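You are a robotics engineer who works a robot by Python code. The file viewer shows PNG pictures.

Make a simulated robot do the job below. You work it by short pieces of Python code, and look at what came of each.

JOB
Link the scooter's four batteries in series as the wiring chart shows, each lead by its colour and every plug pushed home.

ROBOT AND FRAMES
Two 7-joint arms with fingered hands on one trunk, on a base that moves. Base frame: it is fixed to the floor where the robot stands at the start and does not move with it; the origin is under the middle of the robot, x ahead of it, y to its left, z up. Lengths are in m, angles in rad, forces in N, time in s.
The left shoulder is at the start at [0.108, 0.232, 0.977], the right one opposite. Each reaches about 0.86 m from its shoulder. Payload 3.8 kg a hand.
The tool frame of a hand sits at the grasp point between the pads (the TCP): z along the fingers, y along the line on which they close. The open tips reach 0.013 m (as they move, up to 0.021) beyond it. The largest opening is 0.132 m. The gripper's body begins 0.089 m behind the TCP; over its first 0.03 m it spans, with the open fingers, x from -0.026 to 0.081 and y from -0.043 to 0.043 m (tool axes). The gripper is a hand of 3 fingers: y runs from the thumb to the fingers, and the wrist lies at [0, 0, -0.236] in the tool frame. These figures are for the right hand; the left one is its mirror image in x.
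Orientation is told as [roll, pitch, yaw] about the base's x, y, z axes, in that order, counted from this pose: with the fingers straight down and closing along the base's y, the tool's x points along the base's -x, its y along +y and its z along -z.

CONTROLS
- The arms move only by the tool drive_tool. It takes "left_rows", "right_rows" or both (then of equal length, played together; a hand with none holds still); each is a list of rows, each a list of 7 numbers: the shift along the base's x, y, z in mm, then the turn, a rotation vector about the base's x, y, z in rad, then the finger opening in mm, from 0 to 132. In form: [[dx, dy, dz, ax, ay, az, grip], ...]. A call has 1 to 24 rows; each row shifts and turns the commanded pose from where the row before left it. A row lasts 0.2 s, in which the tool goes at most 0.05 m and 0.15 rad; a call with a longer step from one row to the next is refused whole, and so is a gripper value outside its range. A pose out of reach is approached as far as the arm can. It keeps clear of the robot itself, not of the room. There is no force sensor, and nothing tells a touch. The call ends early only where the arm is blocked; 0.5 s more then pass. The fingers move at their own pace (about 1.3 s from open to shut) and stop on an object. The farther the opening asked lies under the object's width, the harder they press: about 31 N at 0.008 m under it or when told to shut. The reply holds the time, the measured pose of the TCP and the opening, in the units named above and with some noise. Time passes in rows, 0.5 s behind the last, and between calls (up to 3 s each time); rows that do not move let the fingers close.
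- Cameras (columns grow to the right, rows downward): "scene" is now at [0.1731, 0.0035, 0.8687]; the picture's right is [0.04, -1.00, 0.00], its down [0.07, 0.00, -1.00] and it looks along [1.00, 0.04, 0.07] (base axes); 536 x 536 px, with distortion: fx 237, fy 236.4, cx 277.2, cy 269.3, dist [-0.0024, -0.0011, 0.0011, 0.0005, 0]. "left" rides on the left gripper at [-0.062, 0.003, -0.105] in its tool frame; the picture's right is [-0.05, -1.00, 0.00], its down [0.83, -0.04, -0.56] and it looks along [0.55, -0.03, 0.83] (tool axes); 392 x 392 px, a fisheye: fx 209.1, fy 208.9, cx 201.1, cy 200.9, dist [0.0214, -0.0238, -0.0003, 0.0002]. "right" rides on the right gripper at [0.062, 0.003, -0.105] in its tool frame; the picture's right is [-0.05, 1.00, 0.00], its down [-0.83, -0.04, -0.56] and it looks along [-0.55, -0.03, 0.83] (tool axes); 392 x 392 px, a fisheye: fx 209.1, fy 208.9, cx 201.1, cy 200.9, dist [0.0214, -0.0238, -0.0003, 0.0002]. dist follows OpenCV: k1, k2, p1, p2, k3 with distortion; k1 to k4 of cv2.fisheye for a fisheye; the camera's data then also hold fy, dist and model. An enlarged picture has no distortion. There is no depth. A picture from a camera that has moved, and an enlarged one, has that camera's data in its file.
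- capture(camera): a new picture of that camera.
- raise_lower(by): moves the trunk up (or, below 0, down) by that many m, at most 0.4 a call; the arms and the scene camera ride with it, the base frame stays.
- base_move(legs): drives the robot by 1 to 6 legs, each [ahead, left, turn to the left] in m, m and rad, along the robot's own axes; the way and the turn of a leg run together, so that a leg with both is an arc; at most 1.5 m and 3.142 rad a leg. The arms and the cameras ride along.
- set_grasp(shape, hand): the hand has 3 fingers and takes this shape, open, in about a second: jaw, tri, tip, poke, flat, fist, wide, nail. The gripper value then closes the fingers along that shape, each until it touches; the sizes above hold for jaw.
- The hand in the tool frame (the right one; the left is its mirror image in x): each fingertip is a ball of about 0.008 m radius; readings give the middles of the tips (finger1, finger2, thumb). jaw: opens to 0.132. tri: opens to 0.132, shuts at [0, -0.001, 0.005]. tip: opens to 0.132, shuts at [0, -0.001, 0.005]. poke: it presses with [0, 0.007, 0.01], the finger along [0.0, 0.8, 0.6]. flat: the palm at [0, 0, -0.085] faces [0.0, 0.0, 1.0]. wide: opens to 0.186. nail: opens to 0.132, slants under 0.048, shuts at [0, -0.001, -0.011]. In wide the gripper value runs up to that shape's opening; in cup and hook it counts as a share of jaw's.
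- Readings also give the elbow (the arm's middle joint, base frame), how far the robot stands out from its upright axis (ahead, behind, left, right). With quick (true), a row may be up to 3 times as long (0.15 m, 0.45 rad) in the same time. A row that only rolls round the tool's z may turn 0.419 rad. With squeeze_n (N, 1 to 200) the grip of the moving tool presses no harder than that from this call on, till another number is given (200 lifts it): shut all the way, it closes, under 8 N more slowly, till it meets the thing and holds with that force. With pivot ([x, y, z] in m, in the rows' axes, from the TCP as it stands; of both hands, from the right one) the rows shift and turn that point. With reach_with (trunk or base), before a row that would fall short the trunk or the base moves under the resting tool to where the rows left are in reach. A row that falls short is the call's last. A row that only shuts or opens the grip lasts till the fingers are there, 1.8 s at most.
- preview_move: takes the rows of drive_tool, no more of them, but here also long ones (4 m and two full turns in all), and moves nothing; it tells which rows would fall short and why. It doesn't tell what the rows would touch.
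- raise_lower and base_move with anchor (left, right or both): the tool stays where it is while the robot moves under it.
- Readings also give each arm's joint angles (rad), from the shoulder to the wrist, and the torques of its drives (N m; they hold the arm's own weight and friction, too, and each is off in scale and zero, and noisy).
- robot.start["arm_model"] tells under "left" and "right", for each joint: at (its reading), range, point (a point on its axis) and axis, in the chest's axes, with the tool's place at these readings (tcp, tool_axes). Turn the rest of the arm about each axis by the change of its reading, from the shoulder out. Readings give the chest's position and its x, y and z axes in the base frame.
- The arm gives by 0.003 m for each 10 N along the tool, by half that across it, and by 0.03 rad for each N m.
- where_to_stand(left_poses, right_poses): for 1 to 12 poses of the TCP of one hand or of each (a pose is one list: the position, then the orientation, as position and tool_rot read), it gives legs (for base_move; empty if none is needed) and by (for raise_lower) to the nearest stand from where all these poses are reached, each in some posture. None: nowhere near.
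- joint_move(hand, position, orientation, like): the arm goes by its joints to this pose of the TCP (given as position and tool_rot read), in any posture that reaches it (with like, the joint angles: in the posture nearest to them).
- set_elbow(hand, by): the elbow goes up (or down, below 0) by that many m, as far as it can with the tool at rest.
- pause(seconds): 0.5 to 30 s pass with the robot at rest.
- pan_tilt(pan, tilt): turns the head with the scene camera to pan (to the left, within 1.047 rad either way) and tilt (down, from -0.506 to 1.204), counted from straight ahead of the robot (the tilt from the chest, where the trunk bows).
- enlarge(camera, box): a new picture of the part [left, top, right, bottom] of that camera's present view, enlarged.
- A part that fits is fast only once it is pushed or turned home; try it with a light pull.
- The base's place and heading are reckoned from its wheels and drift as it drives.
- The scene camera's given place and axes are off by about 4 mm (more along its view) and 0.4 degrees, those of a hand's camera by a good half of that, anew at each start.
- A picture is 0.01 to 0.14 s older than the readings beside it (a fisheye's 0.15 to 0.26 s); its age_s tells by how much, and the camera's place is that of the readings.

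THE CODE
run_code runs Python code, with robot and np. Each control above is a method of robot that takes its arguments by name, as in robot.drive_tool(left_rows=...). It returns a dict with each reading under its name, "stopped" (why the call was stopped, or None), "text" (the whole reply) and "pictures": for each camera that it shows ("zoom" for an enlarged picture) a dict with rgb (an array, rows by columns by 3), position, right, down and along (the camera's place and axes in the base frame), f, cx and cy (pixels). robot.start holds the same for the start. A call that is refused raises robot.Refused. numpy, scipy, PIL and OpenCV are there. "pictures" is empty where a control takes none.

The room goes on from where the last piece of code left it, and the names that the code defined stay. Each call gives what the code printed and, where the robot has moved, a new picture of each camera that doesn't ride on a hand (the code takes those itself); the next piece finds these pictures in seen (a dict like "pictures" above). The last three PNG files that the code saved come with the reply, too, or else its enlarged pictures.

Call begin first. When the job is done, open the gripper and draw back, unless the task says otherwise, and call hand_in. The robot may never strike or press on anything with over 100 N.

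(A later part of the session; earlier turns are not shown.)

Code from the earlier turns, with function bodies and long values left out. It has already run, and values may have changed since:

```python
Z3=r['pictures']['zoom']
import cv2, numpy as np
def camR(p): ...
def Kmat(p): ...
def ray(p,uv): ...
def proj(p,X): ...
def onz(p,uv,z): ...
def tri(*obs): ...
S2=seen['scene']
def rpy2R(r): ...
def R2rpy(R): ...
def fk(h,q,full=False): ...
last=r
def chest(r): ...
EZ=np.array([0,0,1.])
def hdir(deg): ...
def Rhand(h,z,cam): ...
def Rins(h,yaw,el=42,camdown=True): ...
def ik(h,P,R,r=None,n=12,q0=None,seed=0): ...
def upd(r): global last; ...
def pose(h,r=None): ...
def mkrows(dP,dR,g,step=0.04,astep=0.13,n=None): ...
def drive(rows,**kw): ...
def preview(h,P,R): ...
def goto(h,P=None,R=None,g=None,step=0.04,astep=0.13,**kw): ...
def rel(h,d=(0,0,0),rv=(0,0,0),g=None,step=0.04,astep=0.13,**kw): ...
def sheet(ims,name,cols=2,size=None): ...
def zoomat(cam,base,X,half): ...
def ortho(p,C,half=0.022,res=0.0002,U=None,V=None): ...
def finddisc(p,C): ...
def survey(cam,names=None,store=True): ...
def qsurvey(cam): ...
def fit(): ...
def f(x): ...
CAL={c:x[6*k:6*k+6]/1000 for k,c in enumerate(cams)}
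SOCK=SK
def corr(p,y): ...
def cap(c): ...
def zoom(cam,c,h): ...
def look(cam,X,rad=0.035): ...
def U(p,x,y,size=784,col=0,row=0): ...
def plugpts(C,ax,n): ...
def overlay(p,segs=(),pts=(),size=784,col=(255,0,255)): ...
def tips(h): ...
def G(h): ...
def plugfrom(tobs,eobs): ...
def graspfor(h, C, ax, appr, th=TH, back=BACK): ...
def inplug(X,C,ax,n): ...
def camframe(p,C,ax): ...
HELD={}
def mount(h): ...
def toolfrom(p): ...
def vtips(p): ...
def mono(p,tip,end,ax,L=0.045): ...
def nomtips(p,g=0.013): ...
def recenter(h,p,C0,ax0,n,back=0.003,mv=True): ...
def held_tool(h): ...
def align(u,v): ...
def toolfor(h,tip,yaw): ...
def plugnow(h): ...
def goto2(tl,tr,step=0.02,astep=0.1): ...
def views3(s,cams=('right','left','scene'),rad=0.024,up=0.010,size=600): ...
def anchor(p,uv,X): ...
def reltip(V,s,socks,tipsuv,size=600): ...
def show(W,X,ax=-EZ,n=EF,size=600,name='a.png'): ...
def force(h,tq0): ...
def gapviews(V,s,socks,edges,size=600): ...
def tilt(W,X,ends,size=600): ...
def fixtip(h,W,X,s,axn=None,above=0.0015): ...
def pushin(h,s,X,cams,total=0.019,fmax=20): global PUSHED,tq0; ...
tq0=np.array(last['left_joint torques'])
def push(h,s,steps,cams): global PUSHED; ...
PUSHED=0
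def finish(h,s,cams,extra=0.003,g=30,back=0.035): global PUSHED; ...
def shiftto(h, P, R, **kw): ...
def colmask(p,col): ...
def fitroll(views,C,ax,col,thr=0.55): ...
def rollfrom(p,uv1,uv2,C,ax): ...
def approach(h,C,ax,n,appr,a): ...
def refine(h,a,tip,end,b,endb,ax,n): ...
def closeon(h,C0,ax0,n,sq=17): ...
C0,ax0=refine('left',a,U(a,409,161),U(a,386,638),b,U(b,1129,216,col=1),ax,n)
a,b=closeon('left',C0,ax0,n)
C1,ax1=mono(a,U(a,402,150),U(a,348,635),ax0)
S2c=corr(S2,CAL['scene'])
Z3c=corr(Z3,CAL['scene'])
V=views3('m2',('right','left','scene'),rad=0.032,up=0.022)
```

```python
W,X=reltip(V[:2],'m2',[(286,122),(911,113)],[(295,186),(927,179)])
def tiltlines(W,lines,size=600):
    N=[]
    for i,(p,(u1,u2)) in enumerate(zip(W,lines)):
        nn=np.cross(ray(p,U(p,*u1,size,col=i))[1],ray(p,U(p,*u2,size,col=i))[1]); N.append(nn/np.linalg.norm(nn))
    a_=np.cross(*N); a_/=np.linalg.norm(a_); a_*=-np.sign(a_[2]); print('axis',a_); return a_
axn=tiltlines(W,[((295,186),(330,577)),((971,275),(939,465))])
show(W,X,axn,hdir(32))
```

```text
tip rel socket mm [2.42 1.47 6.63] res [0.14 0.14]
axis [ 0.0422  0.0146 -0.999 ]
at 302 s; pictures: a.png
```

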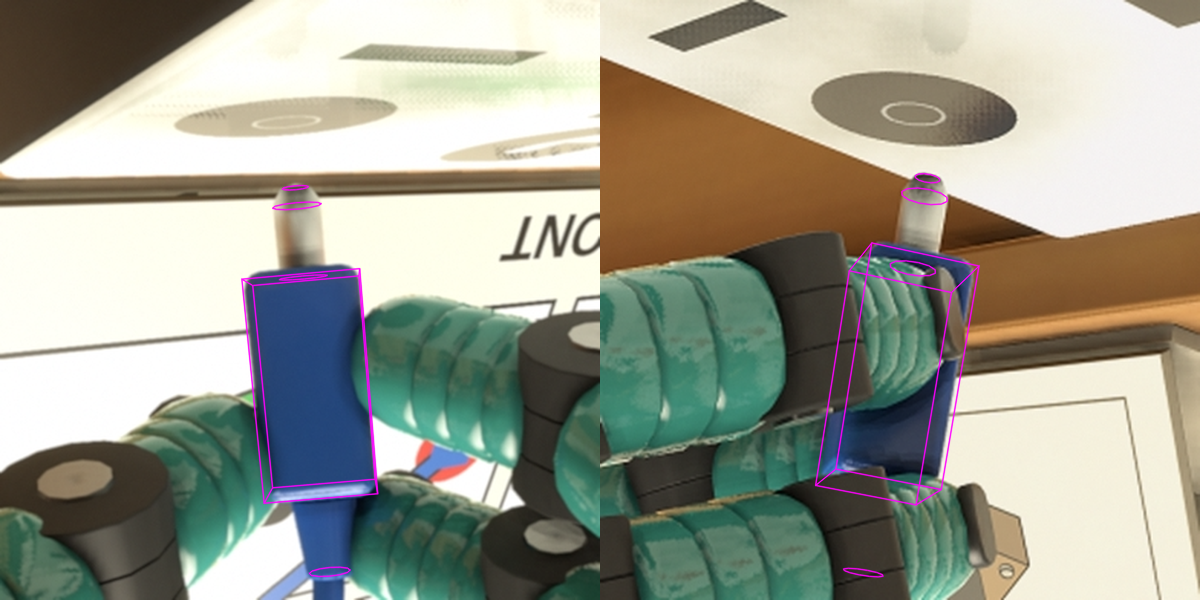

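```python
fixtip('right',W,X,'m2',axn); V=views3('m2',('right','left','scene'))
```

```text
at 304 s; pictures: scene, a.png
```

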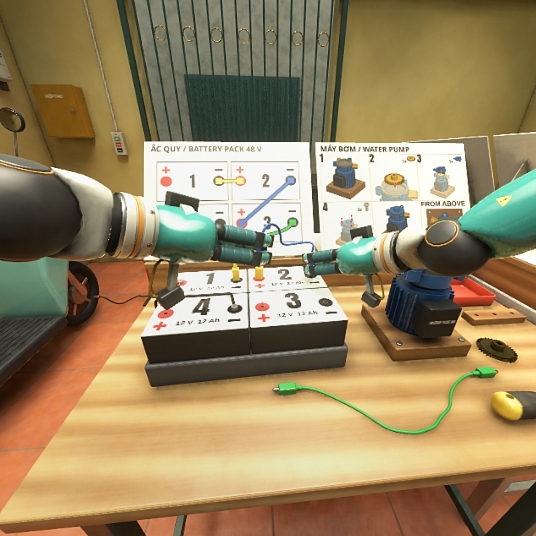

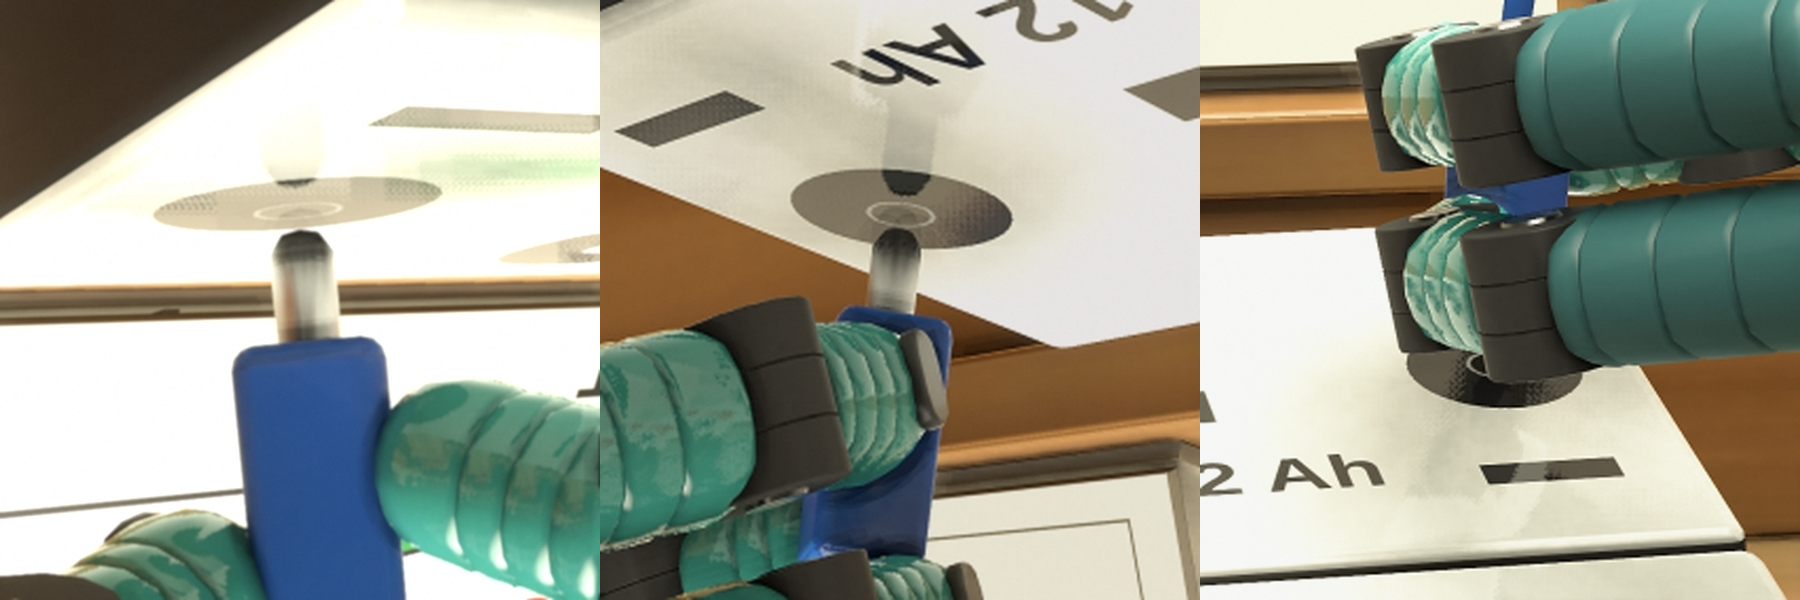

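```python
W,X=reltip(V[:2],'m2',[(297,212),(900,214)],[(301,233),(898,233)])
def startpush(h,s,X):
    global tq0,PUSHED
    d=SOCK[s]-X; rel(h,[d[0],d[1],d[2]+0.0012],step=0.002); upd(robot.pause(seconds=0.5)); tq0=np.array(last[h+'_joint torques']); PUSHED=0
startpush('right','m2',X); push('right','m2',[0.006,0.005,0.004],('right','left'))
```

```text
tip rel socket mm [-0.07  0.13  1.82] res [0.11 0.11]
0.006 [ 0.3  0.2 -3.8] [0.9142, -0.2517, 0.8697] [[0.0118, 0.0109, 0.0053], [-0.0117, 0.0083, 0.0046], [0.0, -0.0127, 0.0024]]
0.011 [ 1.5 -0.3 -9.5] [0.9152, -0.2516, 0.8666] [[0.0118, 0.0109, 0.0053], [-0.0117, 0.0083, 0.0046], [0.0, -0.0127, 0.0024]]
0.015 [  0.9  -1.3 -11.8] [0.9159, -0.2513, 0.8656] [[0.0118, 0.0109, 0.0053], [-0.0117, 0.0083, 0.0046], [0.0, -0.0127, 0.0024]]
at 308 s; pictures: scene, a.png
```

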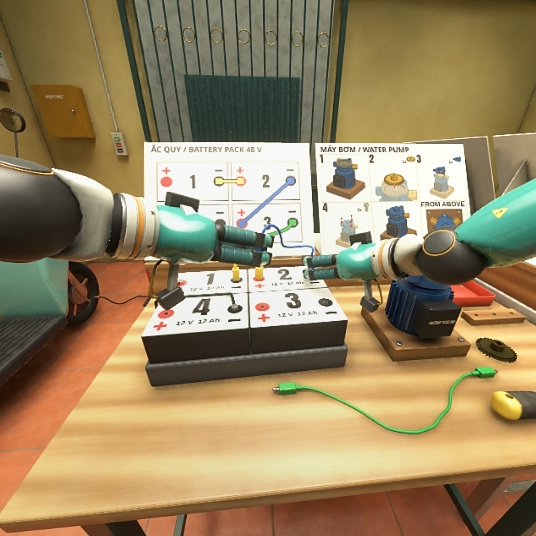

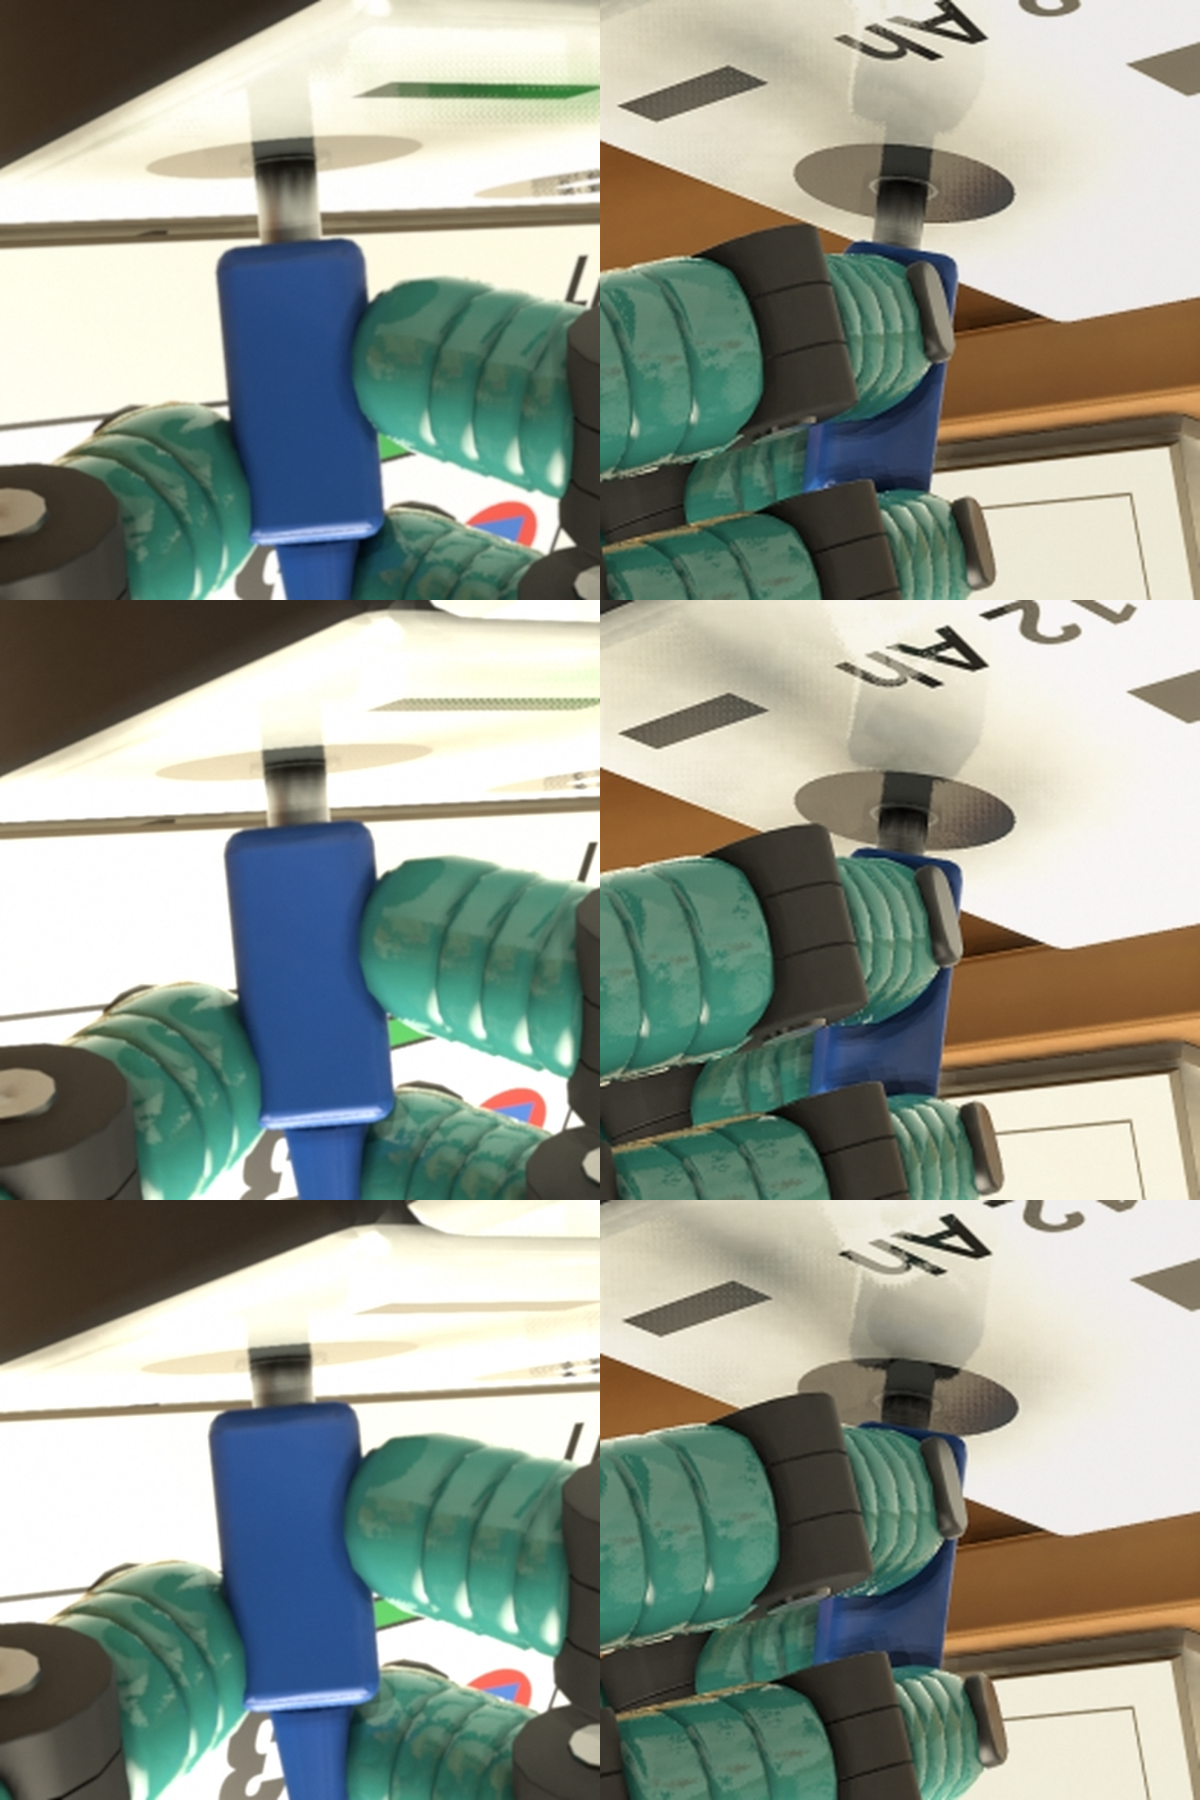

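```python
push('right','m2',[0.004,0.003,0.003],('right','left'))
```

```text
0.019 [-2.4 -2.5 -9.7] [0.9148, -0.252, 0.8613] [[0.0118, 0.0109, 0.0053], [-0.0117, 0.0083, 0.0046], [0.0, -0.0127, 0.0024]]
0.022 [  1.4  -1.9 -16.5] [0.9149, -0.2519, 0.861] [[0.0118, 0.0109, 0.0053], [-0.0117, 0.0083, 0.0046], [0.0, -0.0127, 0.0024]]
0.025 [  3.9  -0.9 -22.3] [0.9149, -0.2514, 0.8618] [[0.0118, 0.0109, 0.0053], [-0.0117, 0.0083, 0.0046], [0.0, -0.0127, 0.0024]]
at 311 s; pictures: scene, a.png
```

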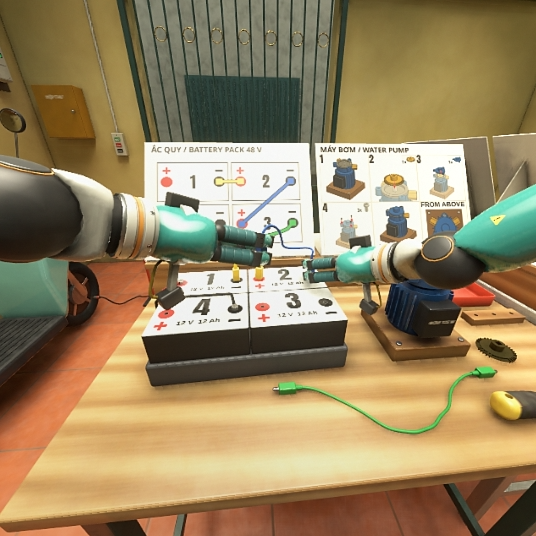

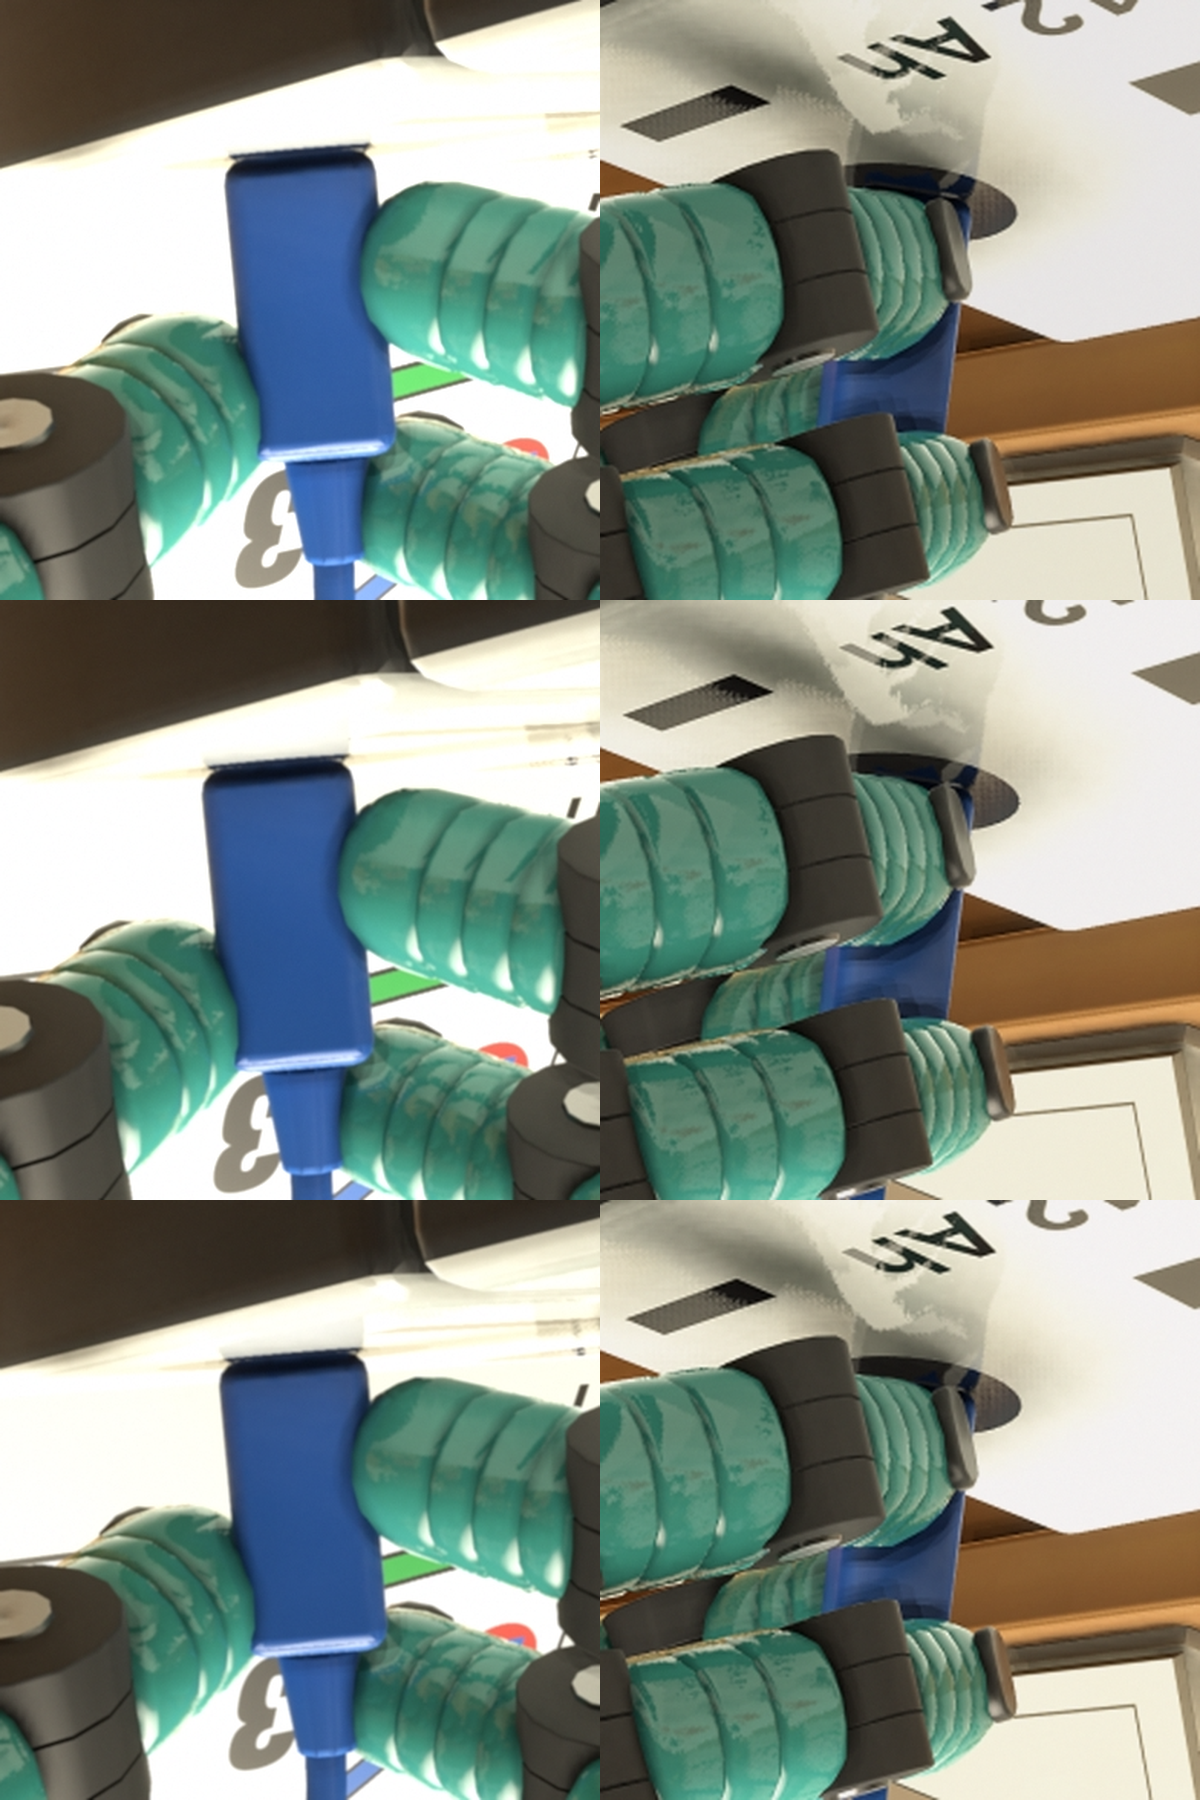

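```python
finish('right','m2',('right','left'),extra=0,g=32)
P,T=pose('right'); rel('right',-0.03*T[:,2]+EZ*0.01,step=0.008); rel('right',[-0.02,0,0.06],step=0.015)
sheet([cap('left'),cap('right')],'b.png',size=784)
```

```text
seat [  3.9  -0.9 -22.3] [0.9149, -0.2514, 0.8618]
neutral [-0.8 -1.   1.3] [0.9141, -0.2517, 0.8626]
pull [-1.1 -0.9  7.5] [0.9143, -0.2519, 0.863]
at 319 s; pictures: scene, a.png, b.png
```

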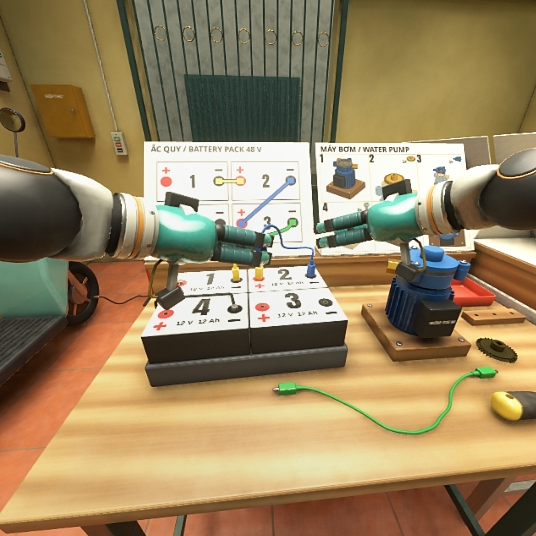

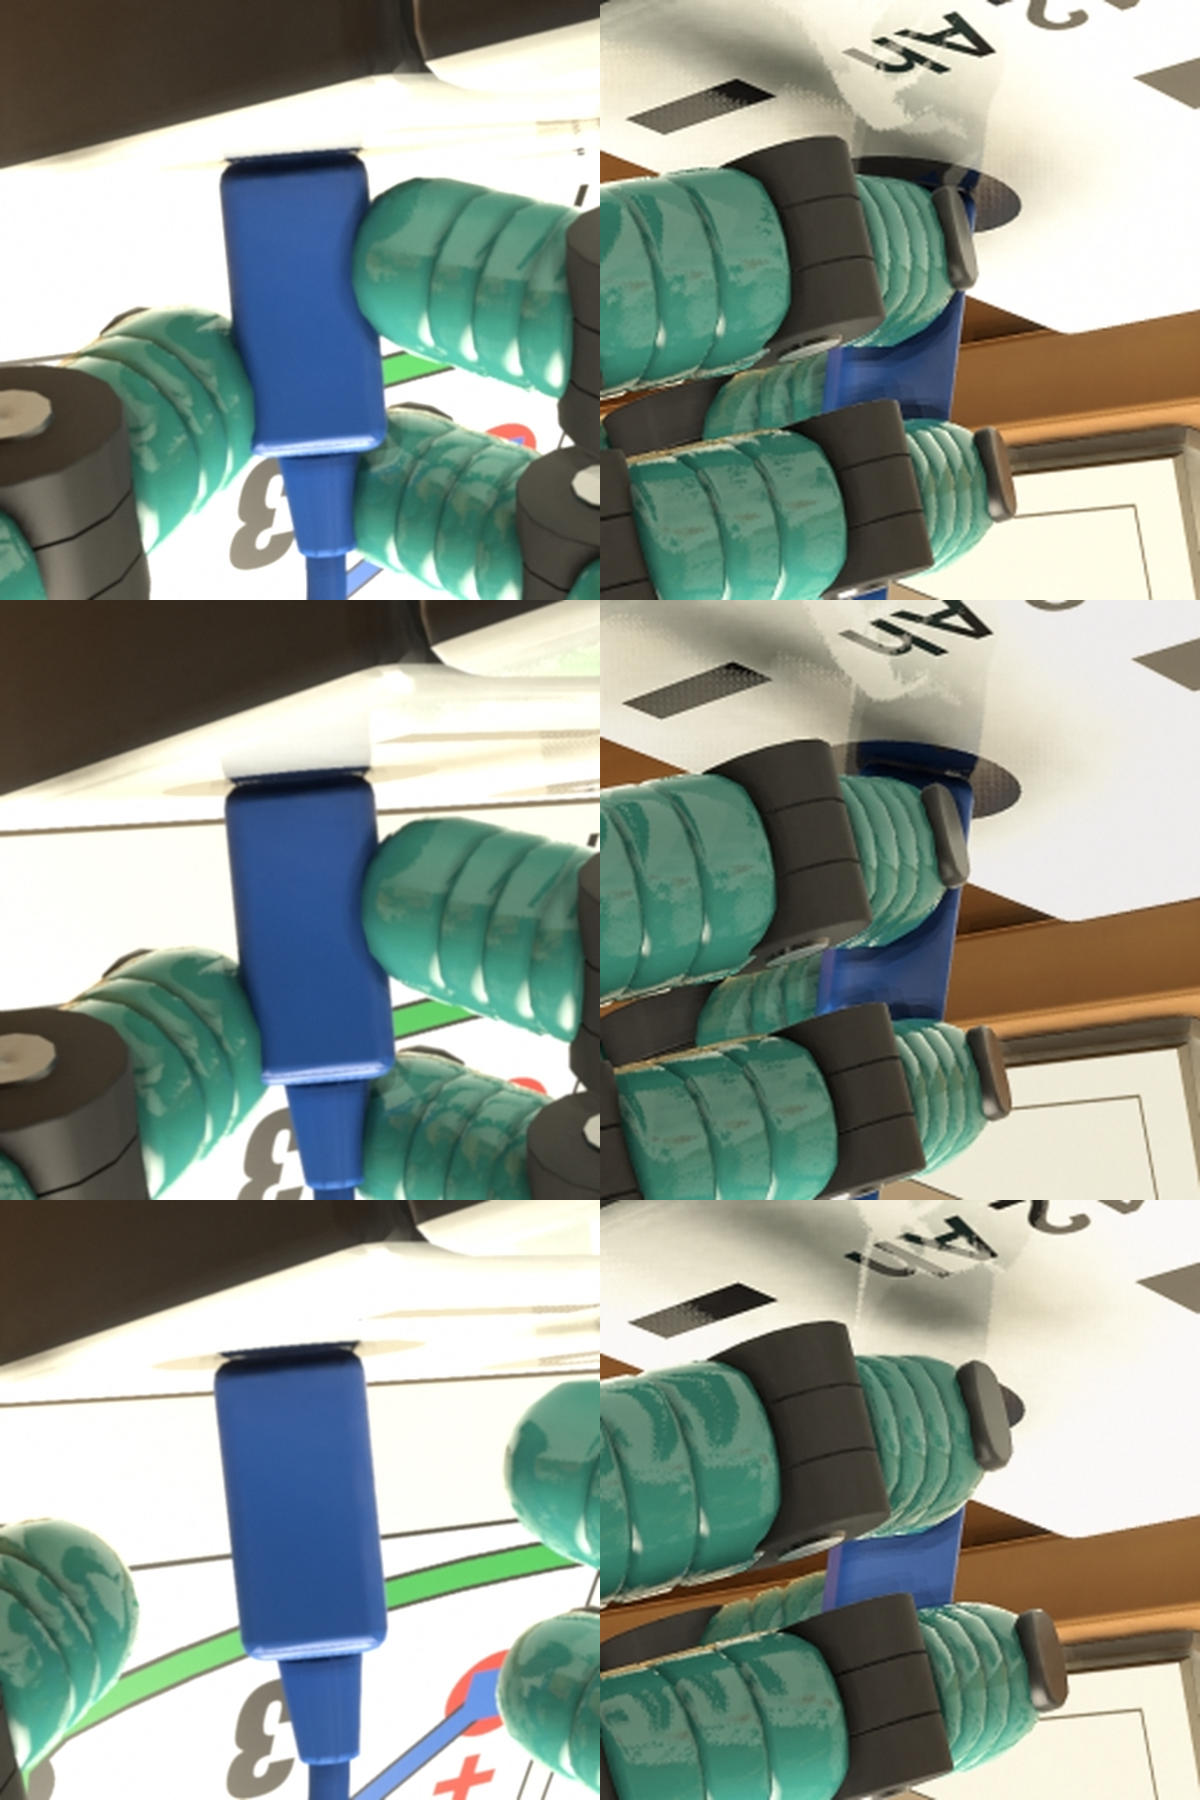

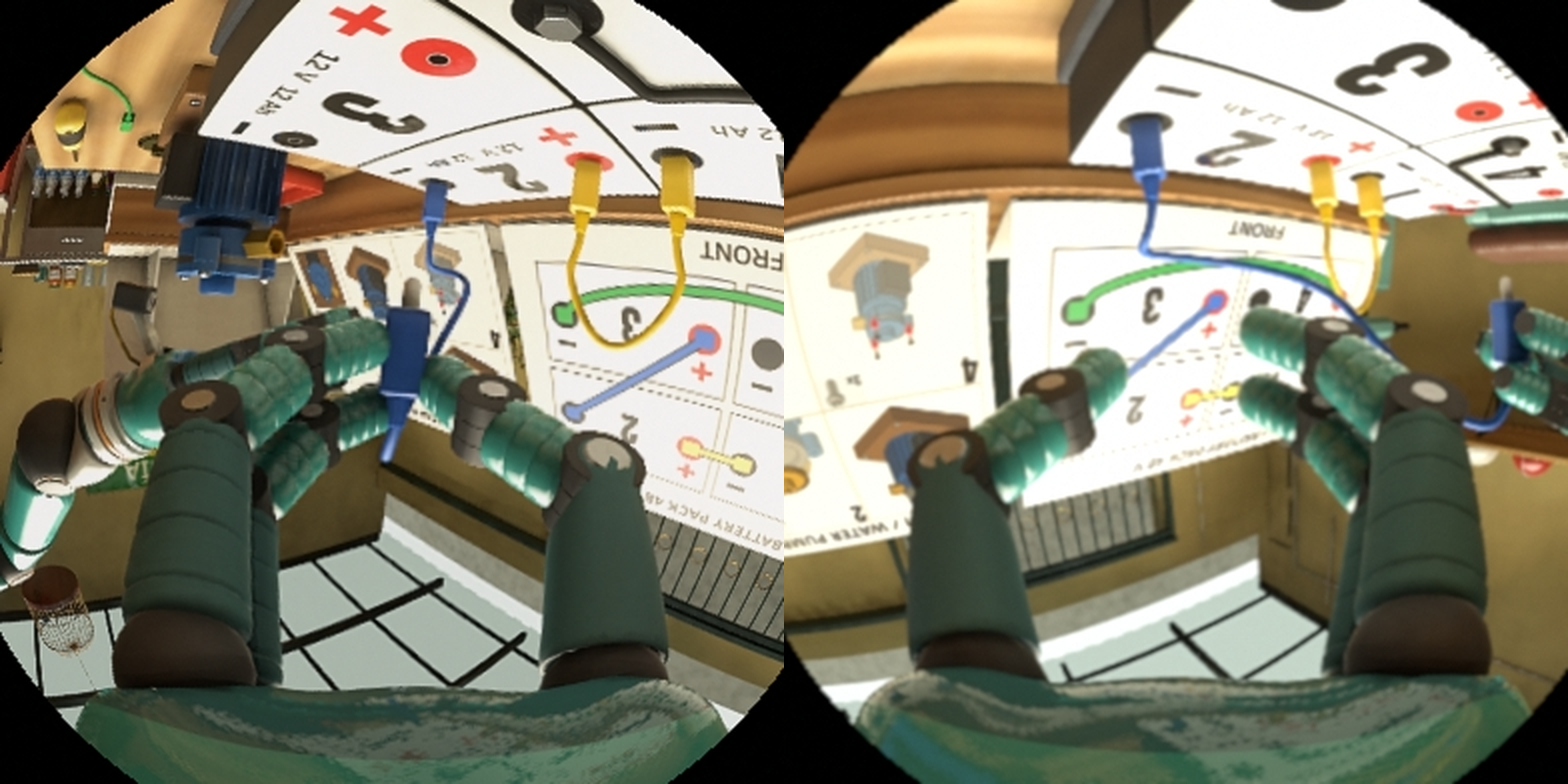

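```python
goto('right',SOCK['p3']-0.10*hdir(70)+EZ*0.11,Rins('right',70,30),g=50,step=0.02)
goto('right',SOCK['p3']-0.10*hdir(70)+EZ*0.06,Rins('right',70,30),step=0.02)
goto('left',*toolfor('left',SOCK['p3']+EZ*0.04,-40),step=0.012)
goto('left',*toolfor('left',SOCK['p3']+EZ*0.007,-40),step=0.008)
upd(robot.pause(seconds=0.5))
V=views3('p3',('left','right','scene'),rad=0.032,up=0.022)
```

```text
right at [ 0.7814 -0.2244  0.9506] err mm [-1.7  0.8  0.3] deg [-0.  -0.   0.1] q [ 1.04  1.23 -1.13  1.84 -0.96  0.46  0.62] open 0.0497
right at [ 0.784  -0.2252  0.901 ] err mm [0.9 0.  0.7] deg [ 0.  -0.  -0.1] q [ 0.94  1.14 -1.11  1.75 -0.95  0.45  0.5 ] open 0.0497
left at [ 0.8255 -0.1313  0.9121] err mm [0.5 0.9 0.8] deg [ 0.4 -0.  -0.2] q [ 1.3   0.85 -1.61  1.92 -0.27 -0.65  0.24] open 0.0067
left at [ 0.8241 -0.1328  0.8775] err mm [-0.9 -0.6 -0.8] deg [-0.2  0.  -0.5] q [ 1.21  0.8  -1.58  1.85 -0.37 -0.61  0.26] open 0.0068
at 324 s; pictures: scene, a.png
```

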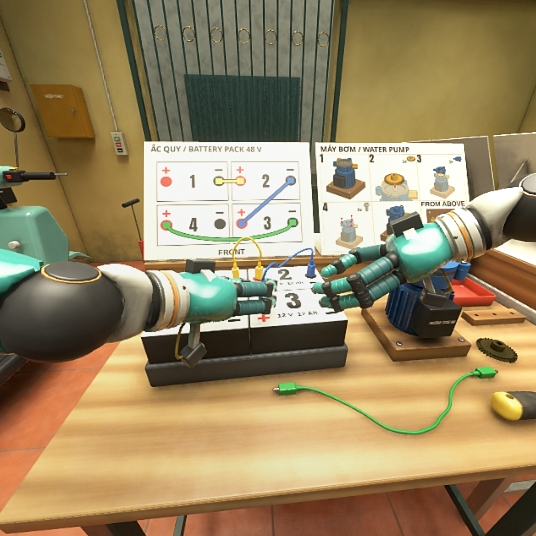

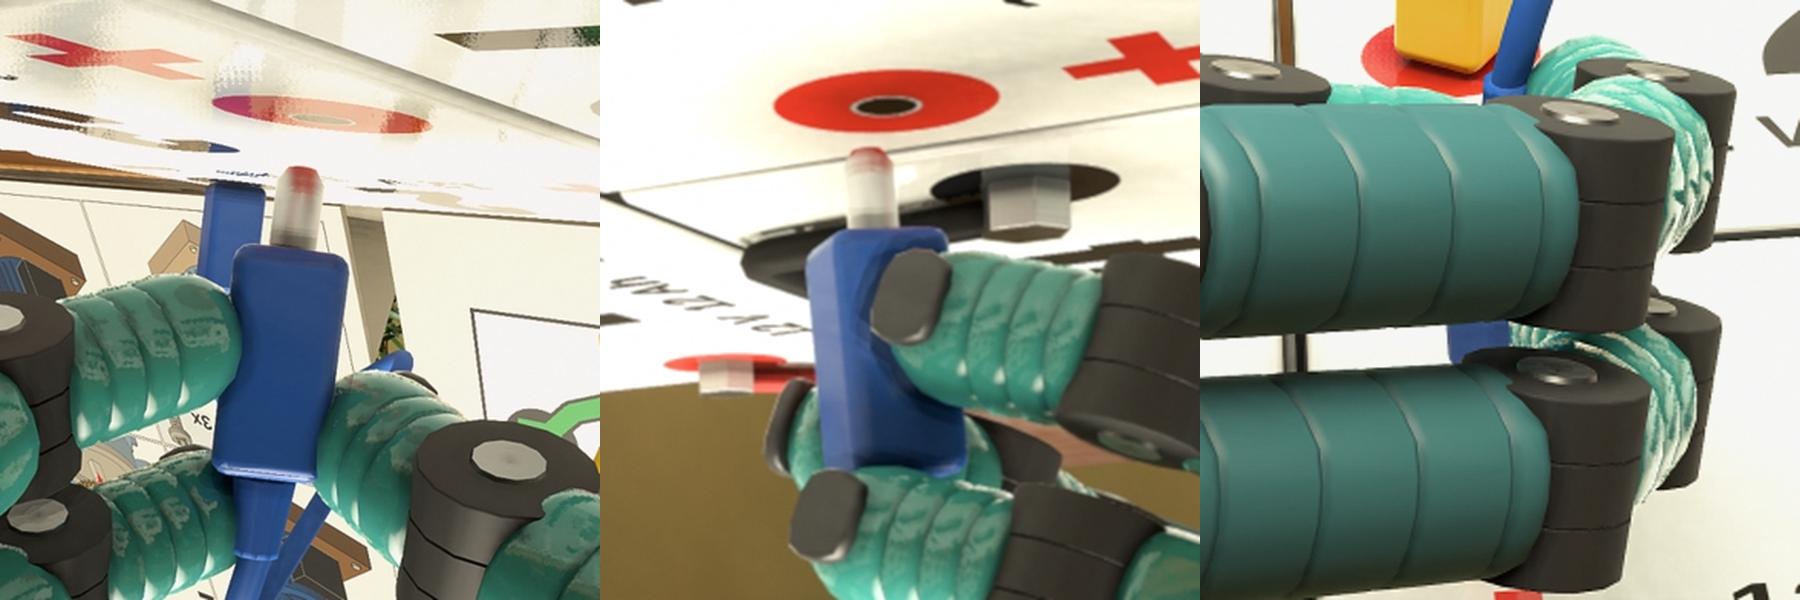

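```python
W,X=reltip(V[:2],'p3',[(321,119),(886,106)],[(301,168),(868,151)])
axn=tiltlines(W,[((301,168),(256,556)),((806,258),(825,462))]); show(W,X,axn,hdir(-40),name='b.png')
fixtip('left',W,X,'p3',axn); V=views3('p3',('left','right'))
```

```text
tip rel socket mm [ 0.85 -3.04  5.2 ] res [0.04 0.04]
axis [ 0.0375 -0.0314 -0.9988]
at 325 s; pictures: scene, b.png, a.png
```

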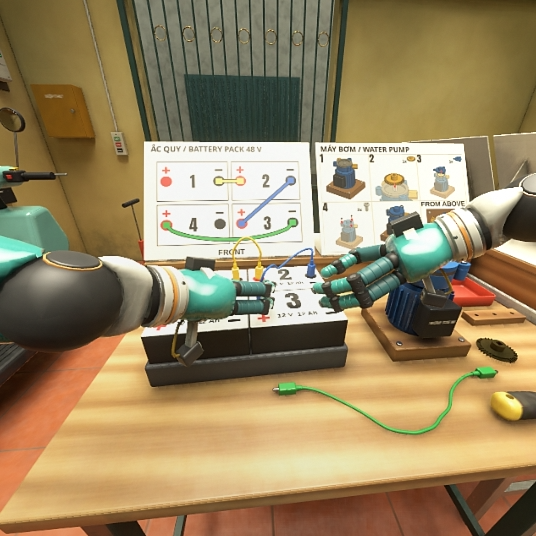

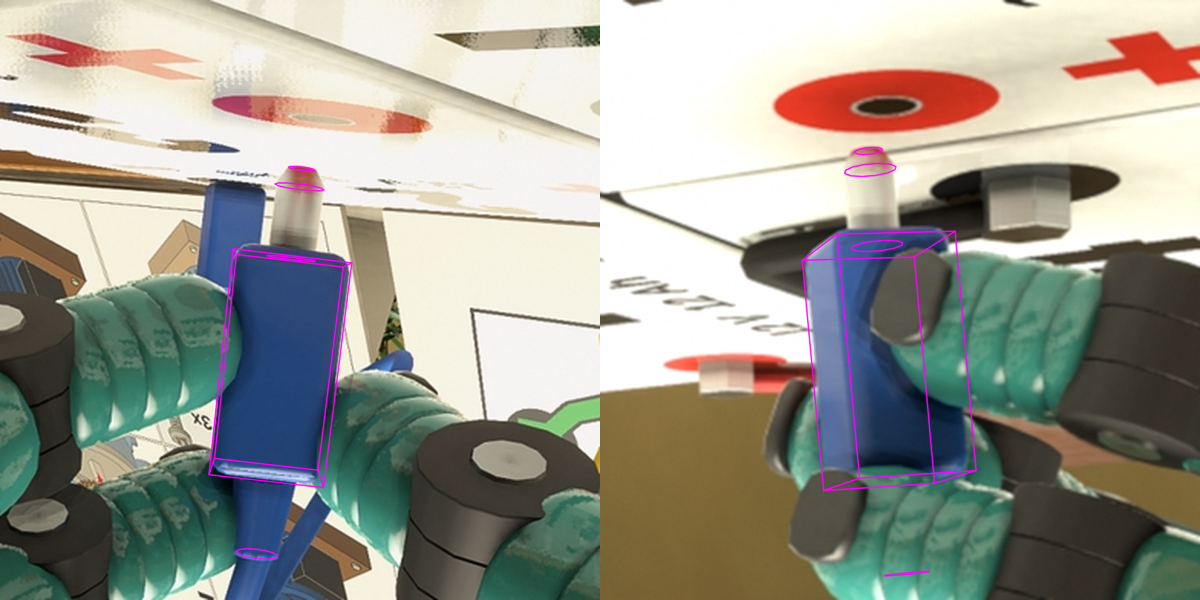

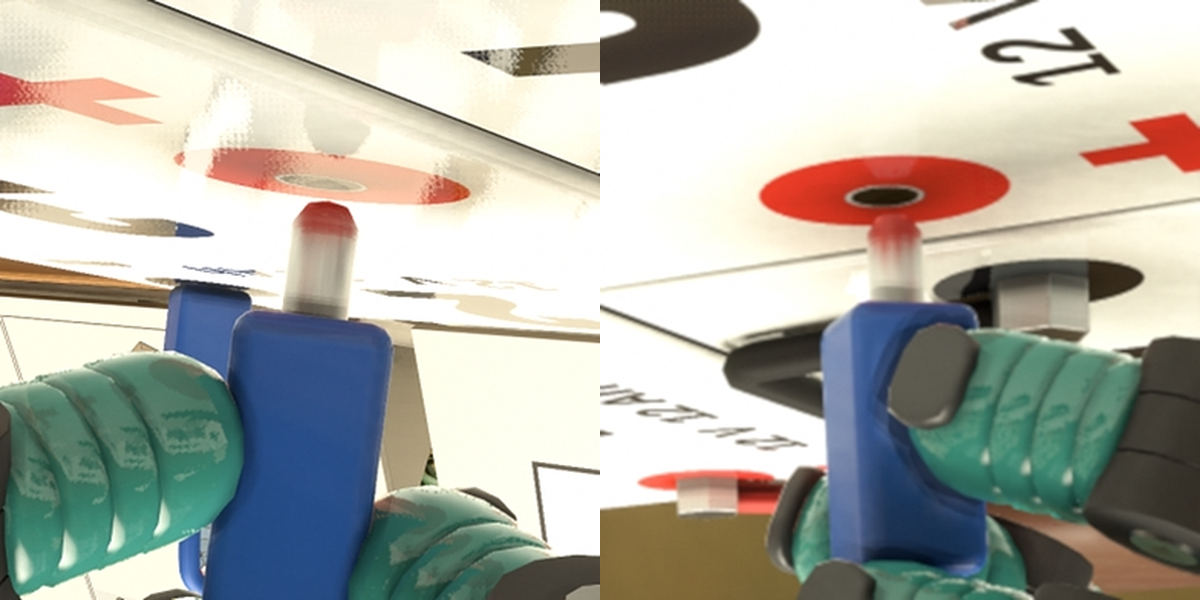

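```python
W,X=reltip(V[:2],'p3',[(320,183),(884,197)],[(326,204),(894,217)])
startpush('left','p3',X); push('left','p3',[0.006,0.005,0.004],('left','right'))
```

```text
tip rel socket mm [-0.35  1.28  1.71] res [0.03 0.03]
0.006 [ 1.2 -1.7 -5.3] [0.8246, -0.1314, 0.869] [[-0.0119, 0.0138, 0.0045], [0.0122, 0.0096, 0.006], [-0.0001, -0.011, 0.0036]]
0.011 [ 1.3 -1.1 -8.8] [0.8244, -0.1316, 0.8667] [[-0.0119, 0.0138, 0.0045], [0.0122, 0.0096, 0.006], [0.0, -0.0122, 0.0027]]
0.015 [ 1.4 -1.5 -9.3] [0.8255, -0.1329, 0.8626] [[-0.0119, 0.0138, 0.0045], [0.0122, 0.0096, 0.006], [0.0, -0.0122, 0.0027]]
at 330 s; pictures: scene, a.png
```

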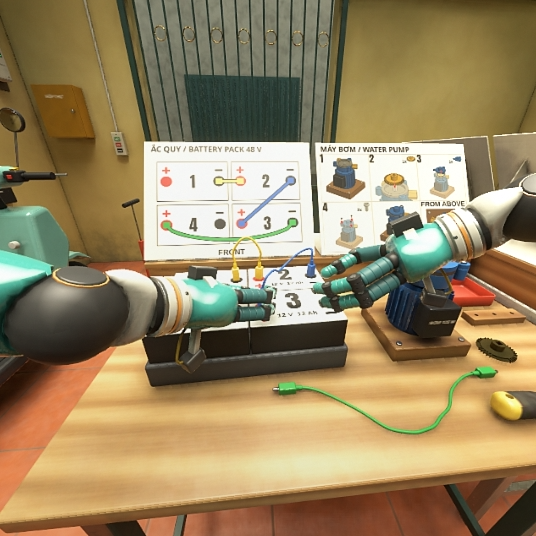

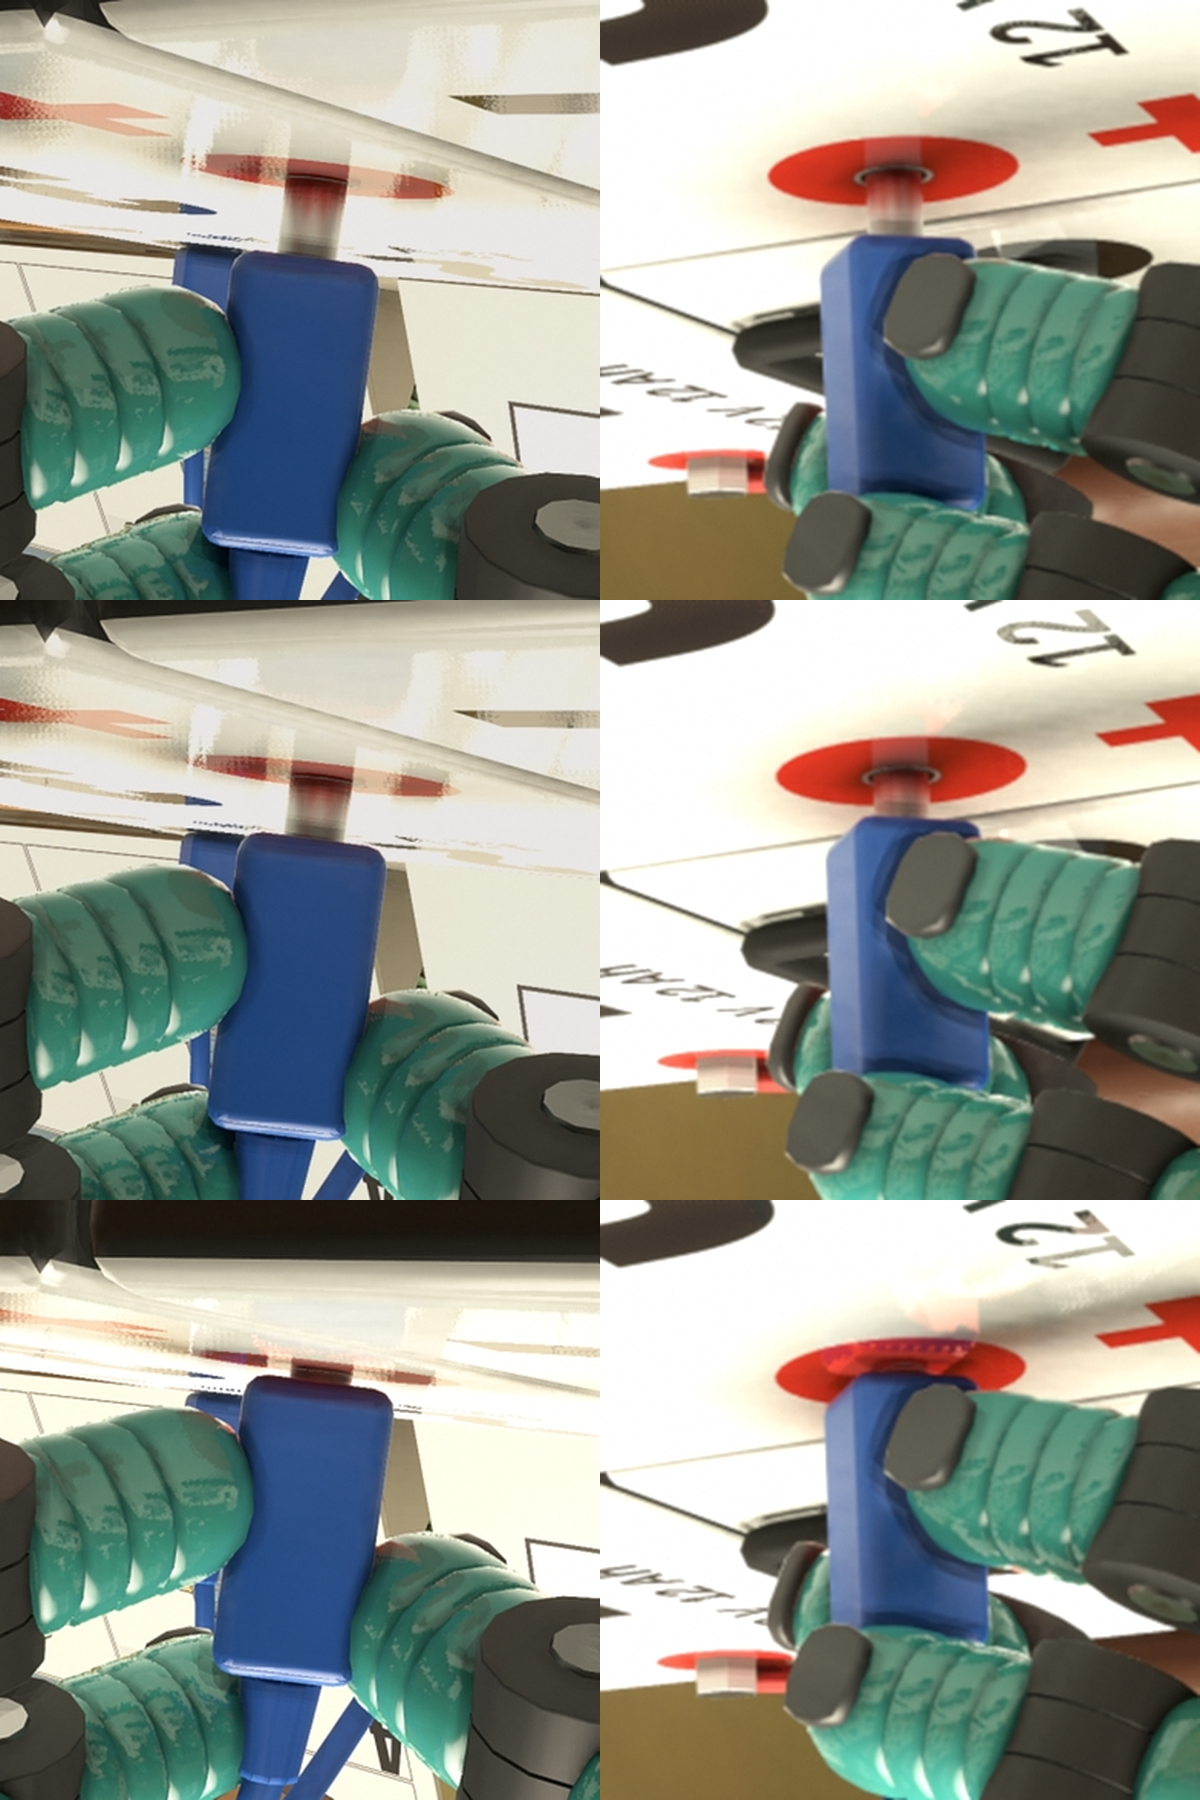

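```python
for i in range(2):
    rel('left',[0,0,-0.003],step=0.001); PUSHED+=0.003; print(force('left',tq0),last['left_position'])
finish('left','p3',('left','right'),extra=0.001,g=32)
P,T=pose('left'); rel('left',-0.03*T[:,2]+EZ*0.01,step=0.008); rel('left',[-0.02,0.02,0.07],step=0.015)
sheet([cap('left'),cap('right')],'b.png',size=784)
```

```text
[  0.4  -1.8 -12.6] [0.8258, -0.133, 0.8609]
[  3.2  -4.  -17.8] [0.826, -0.1331, 0.8606]
seat [  0.7  -2.6 -18.4] [0.8259, -0.133, 0.8605]
neutral [-1.1  1.9 -0.4] [0.8258, -0.1326, 0.8614]
pull [-1.4  1.8  4.6] [0.8238, -0.1313, 0.8622]
at 339 s; pictures: scene, a.png, b.png
```

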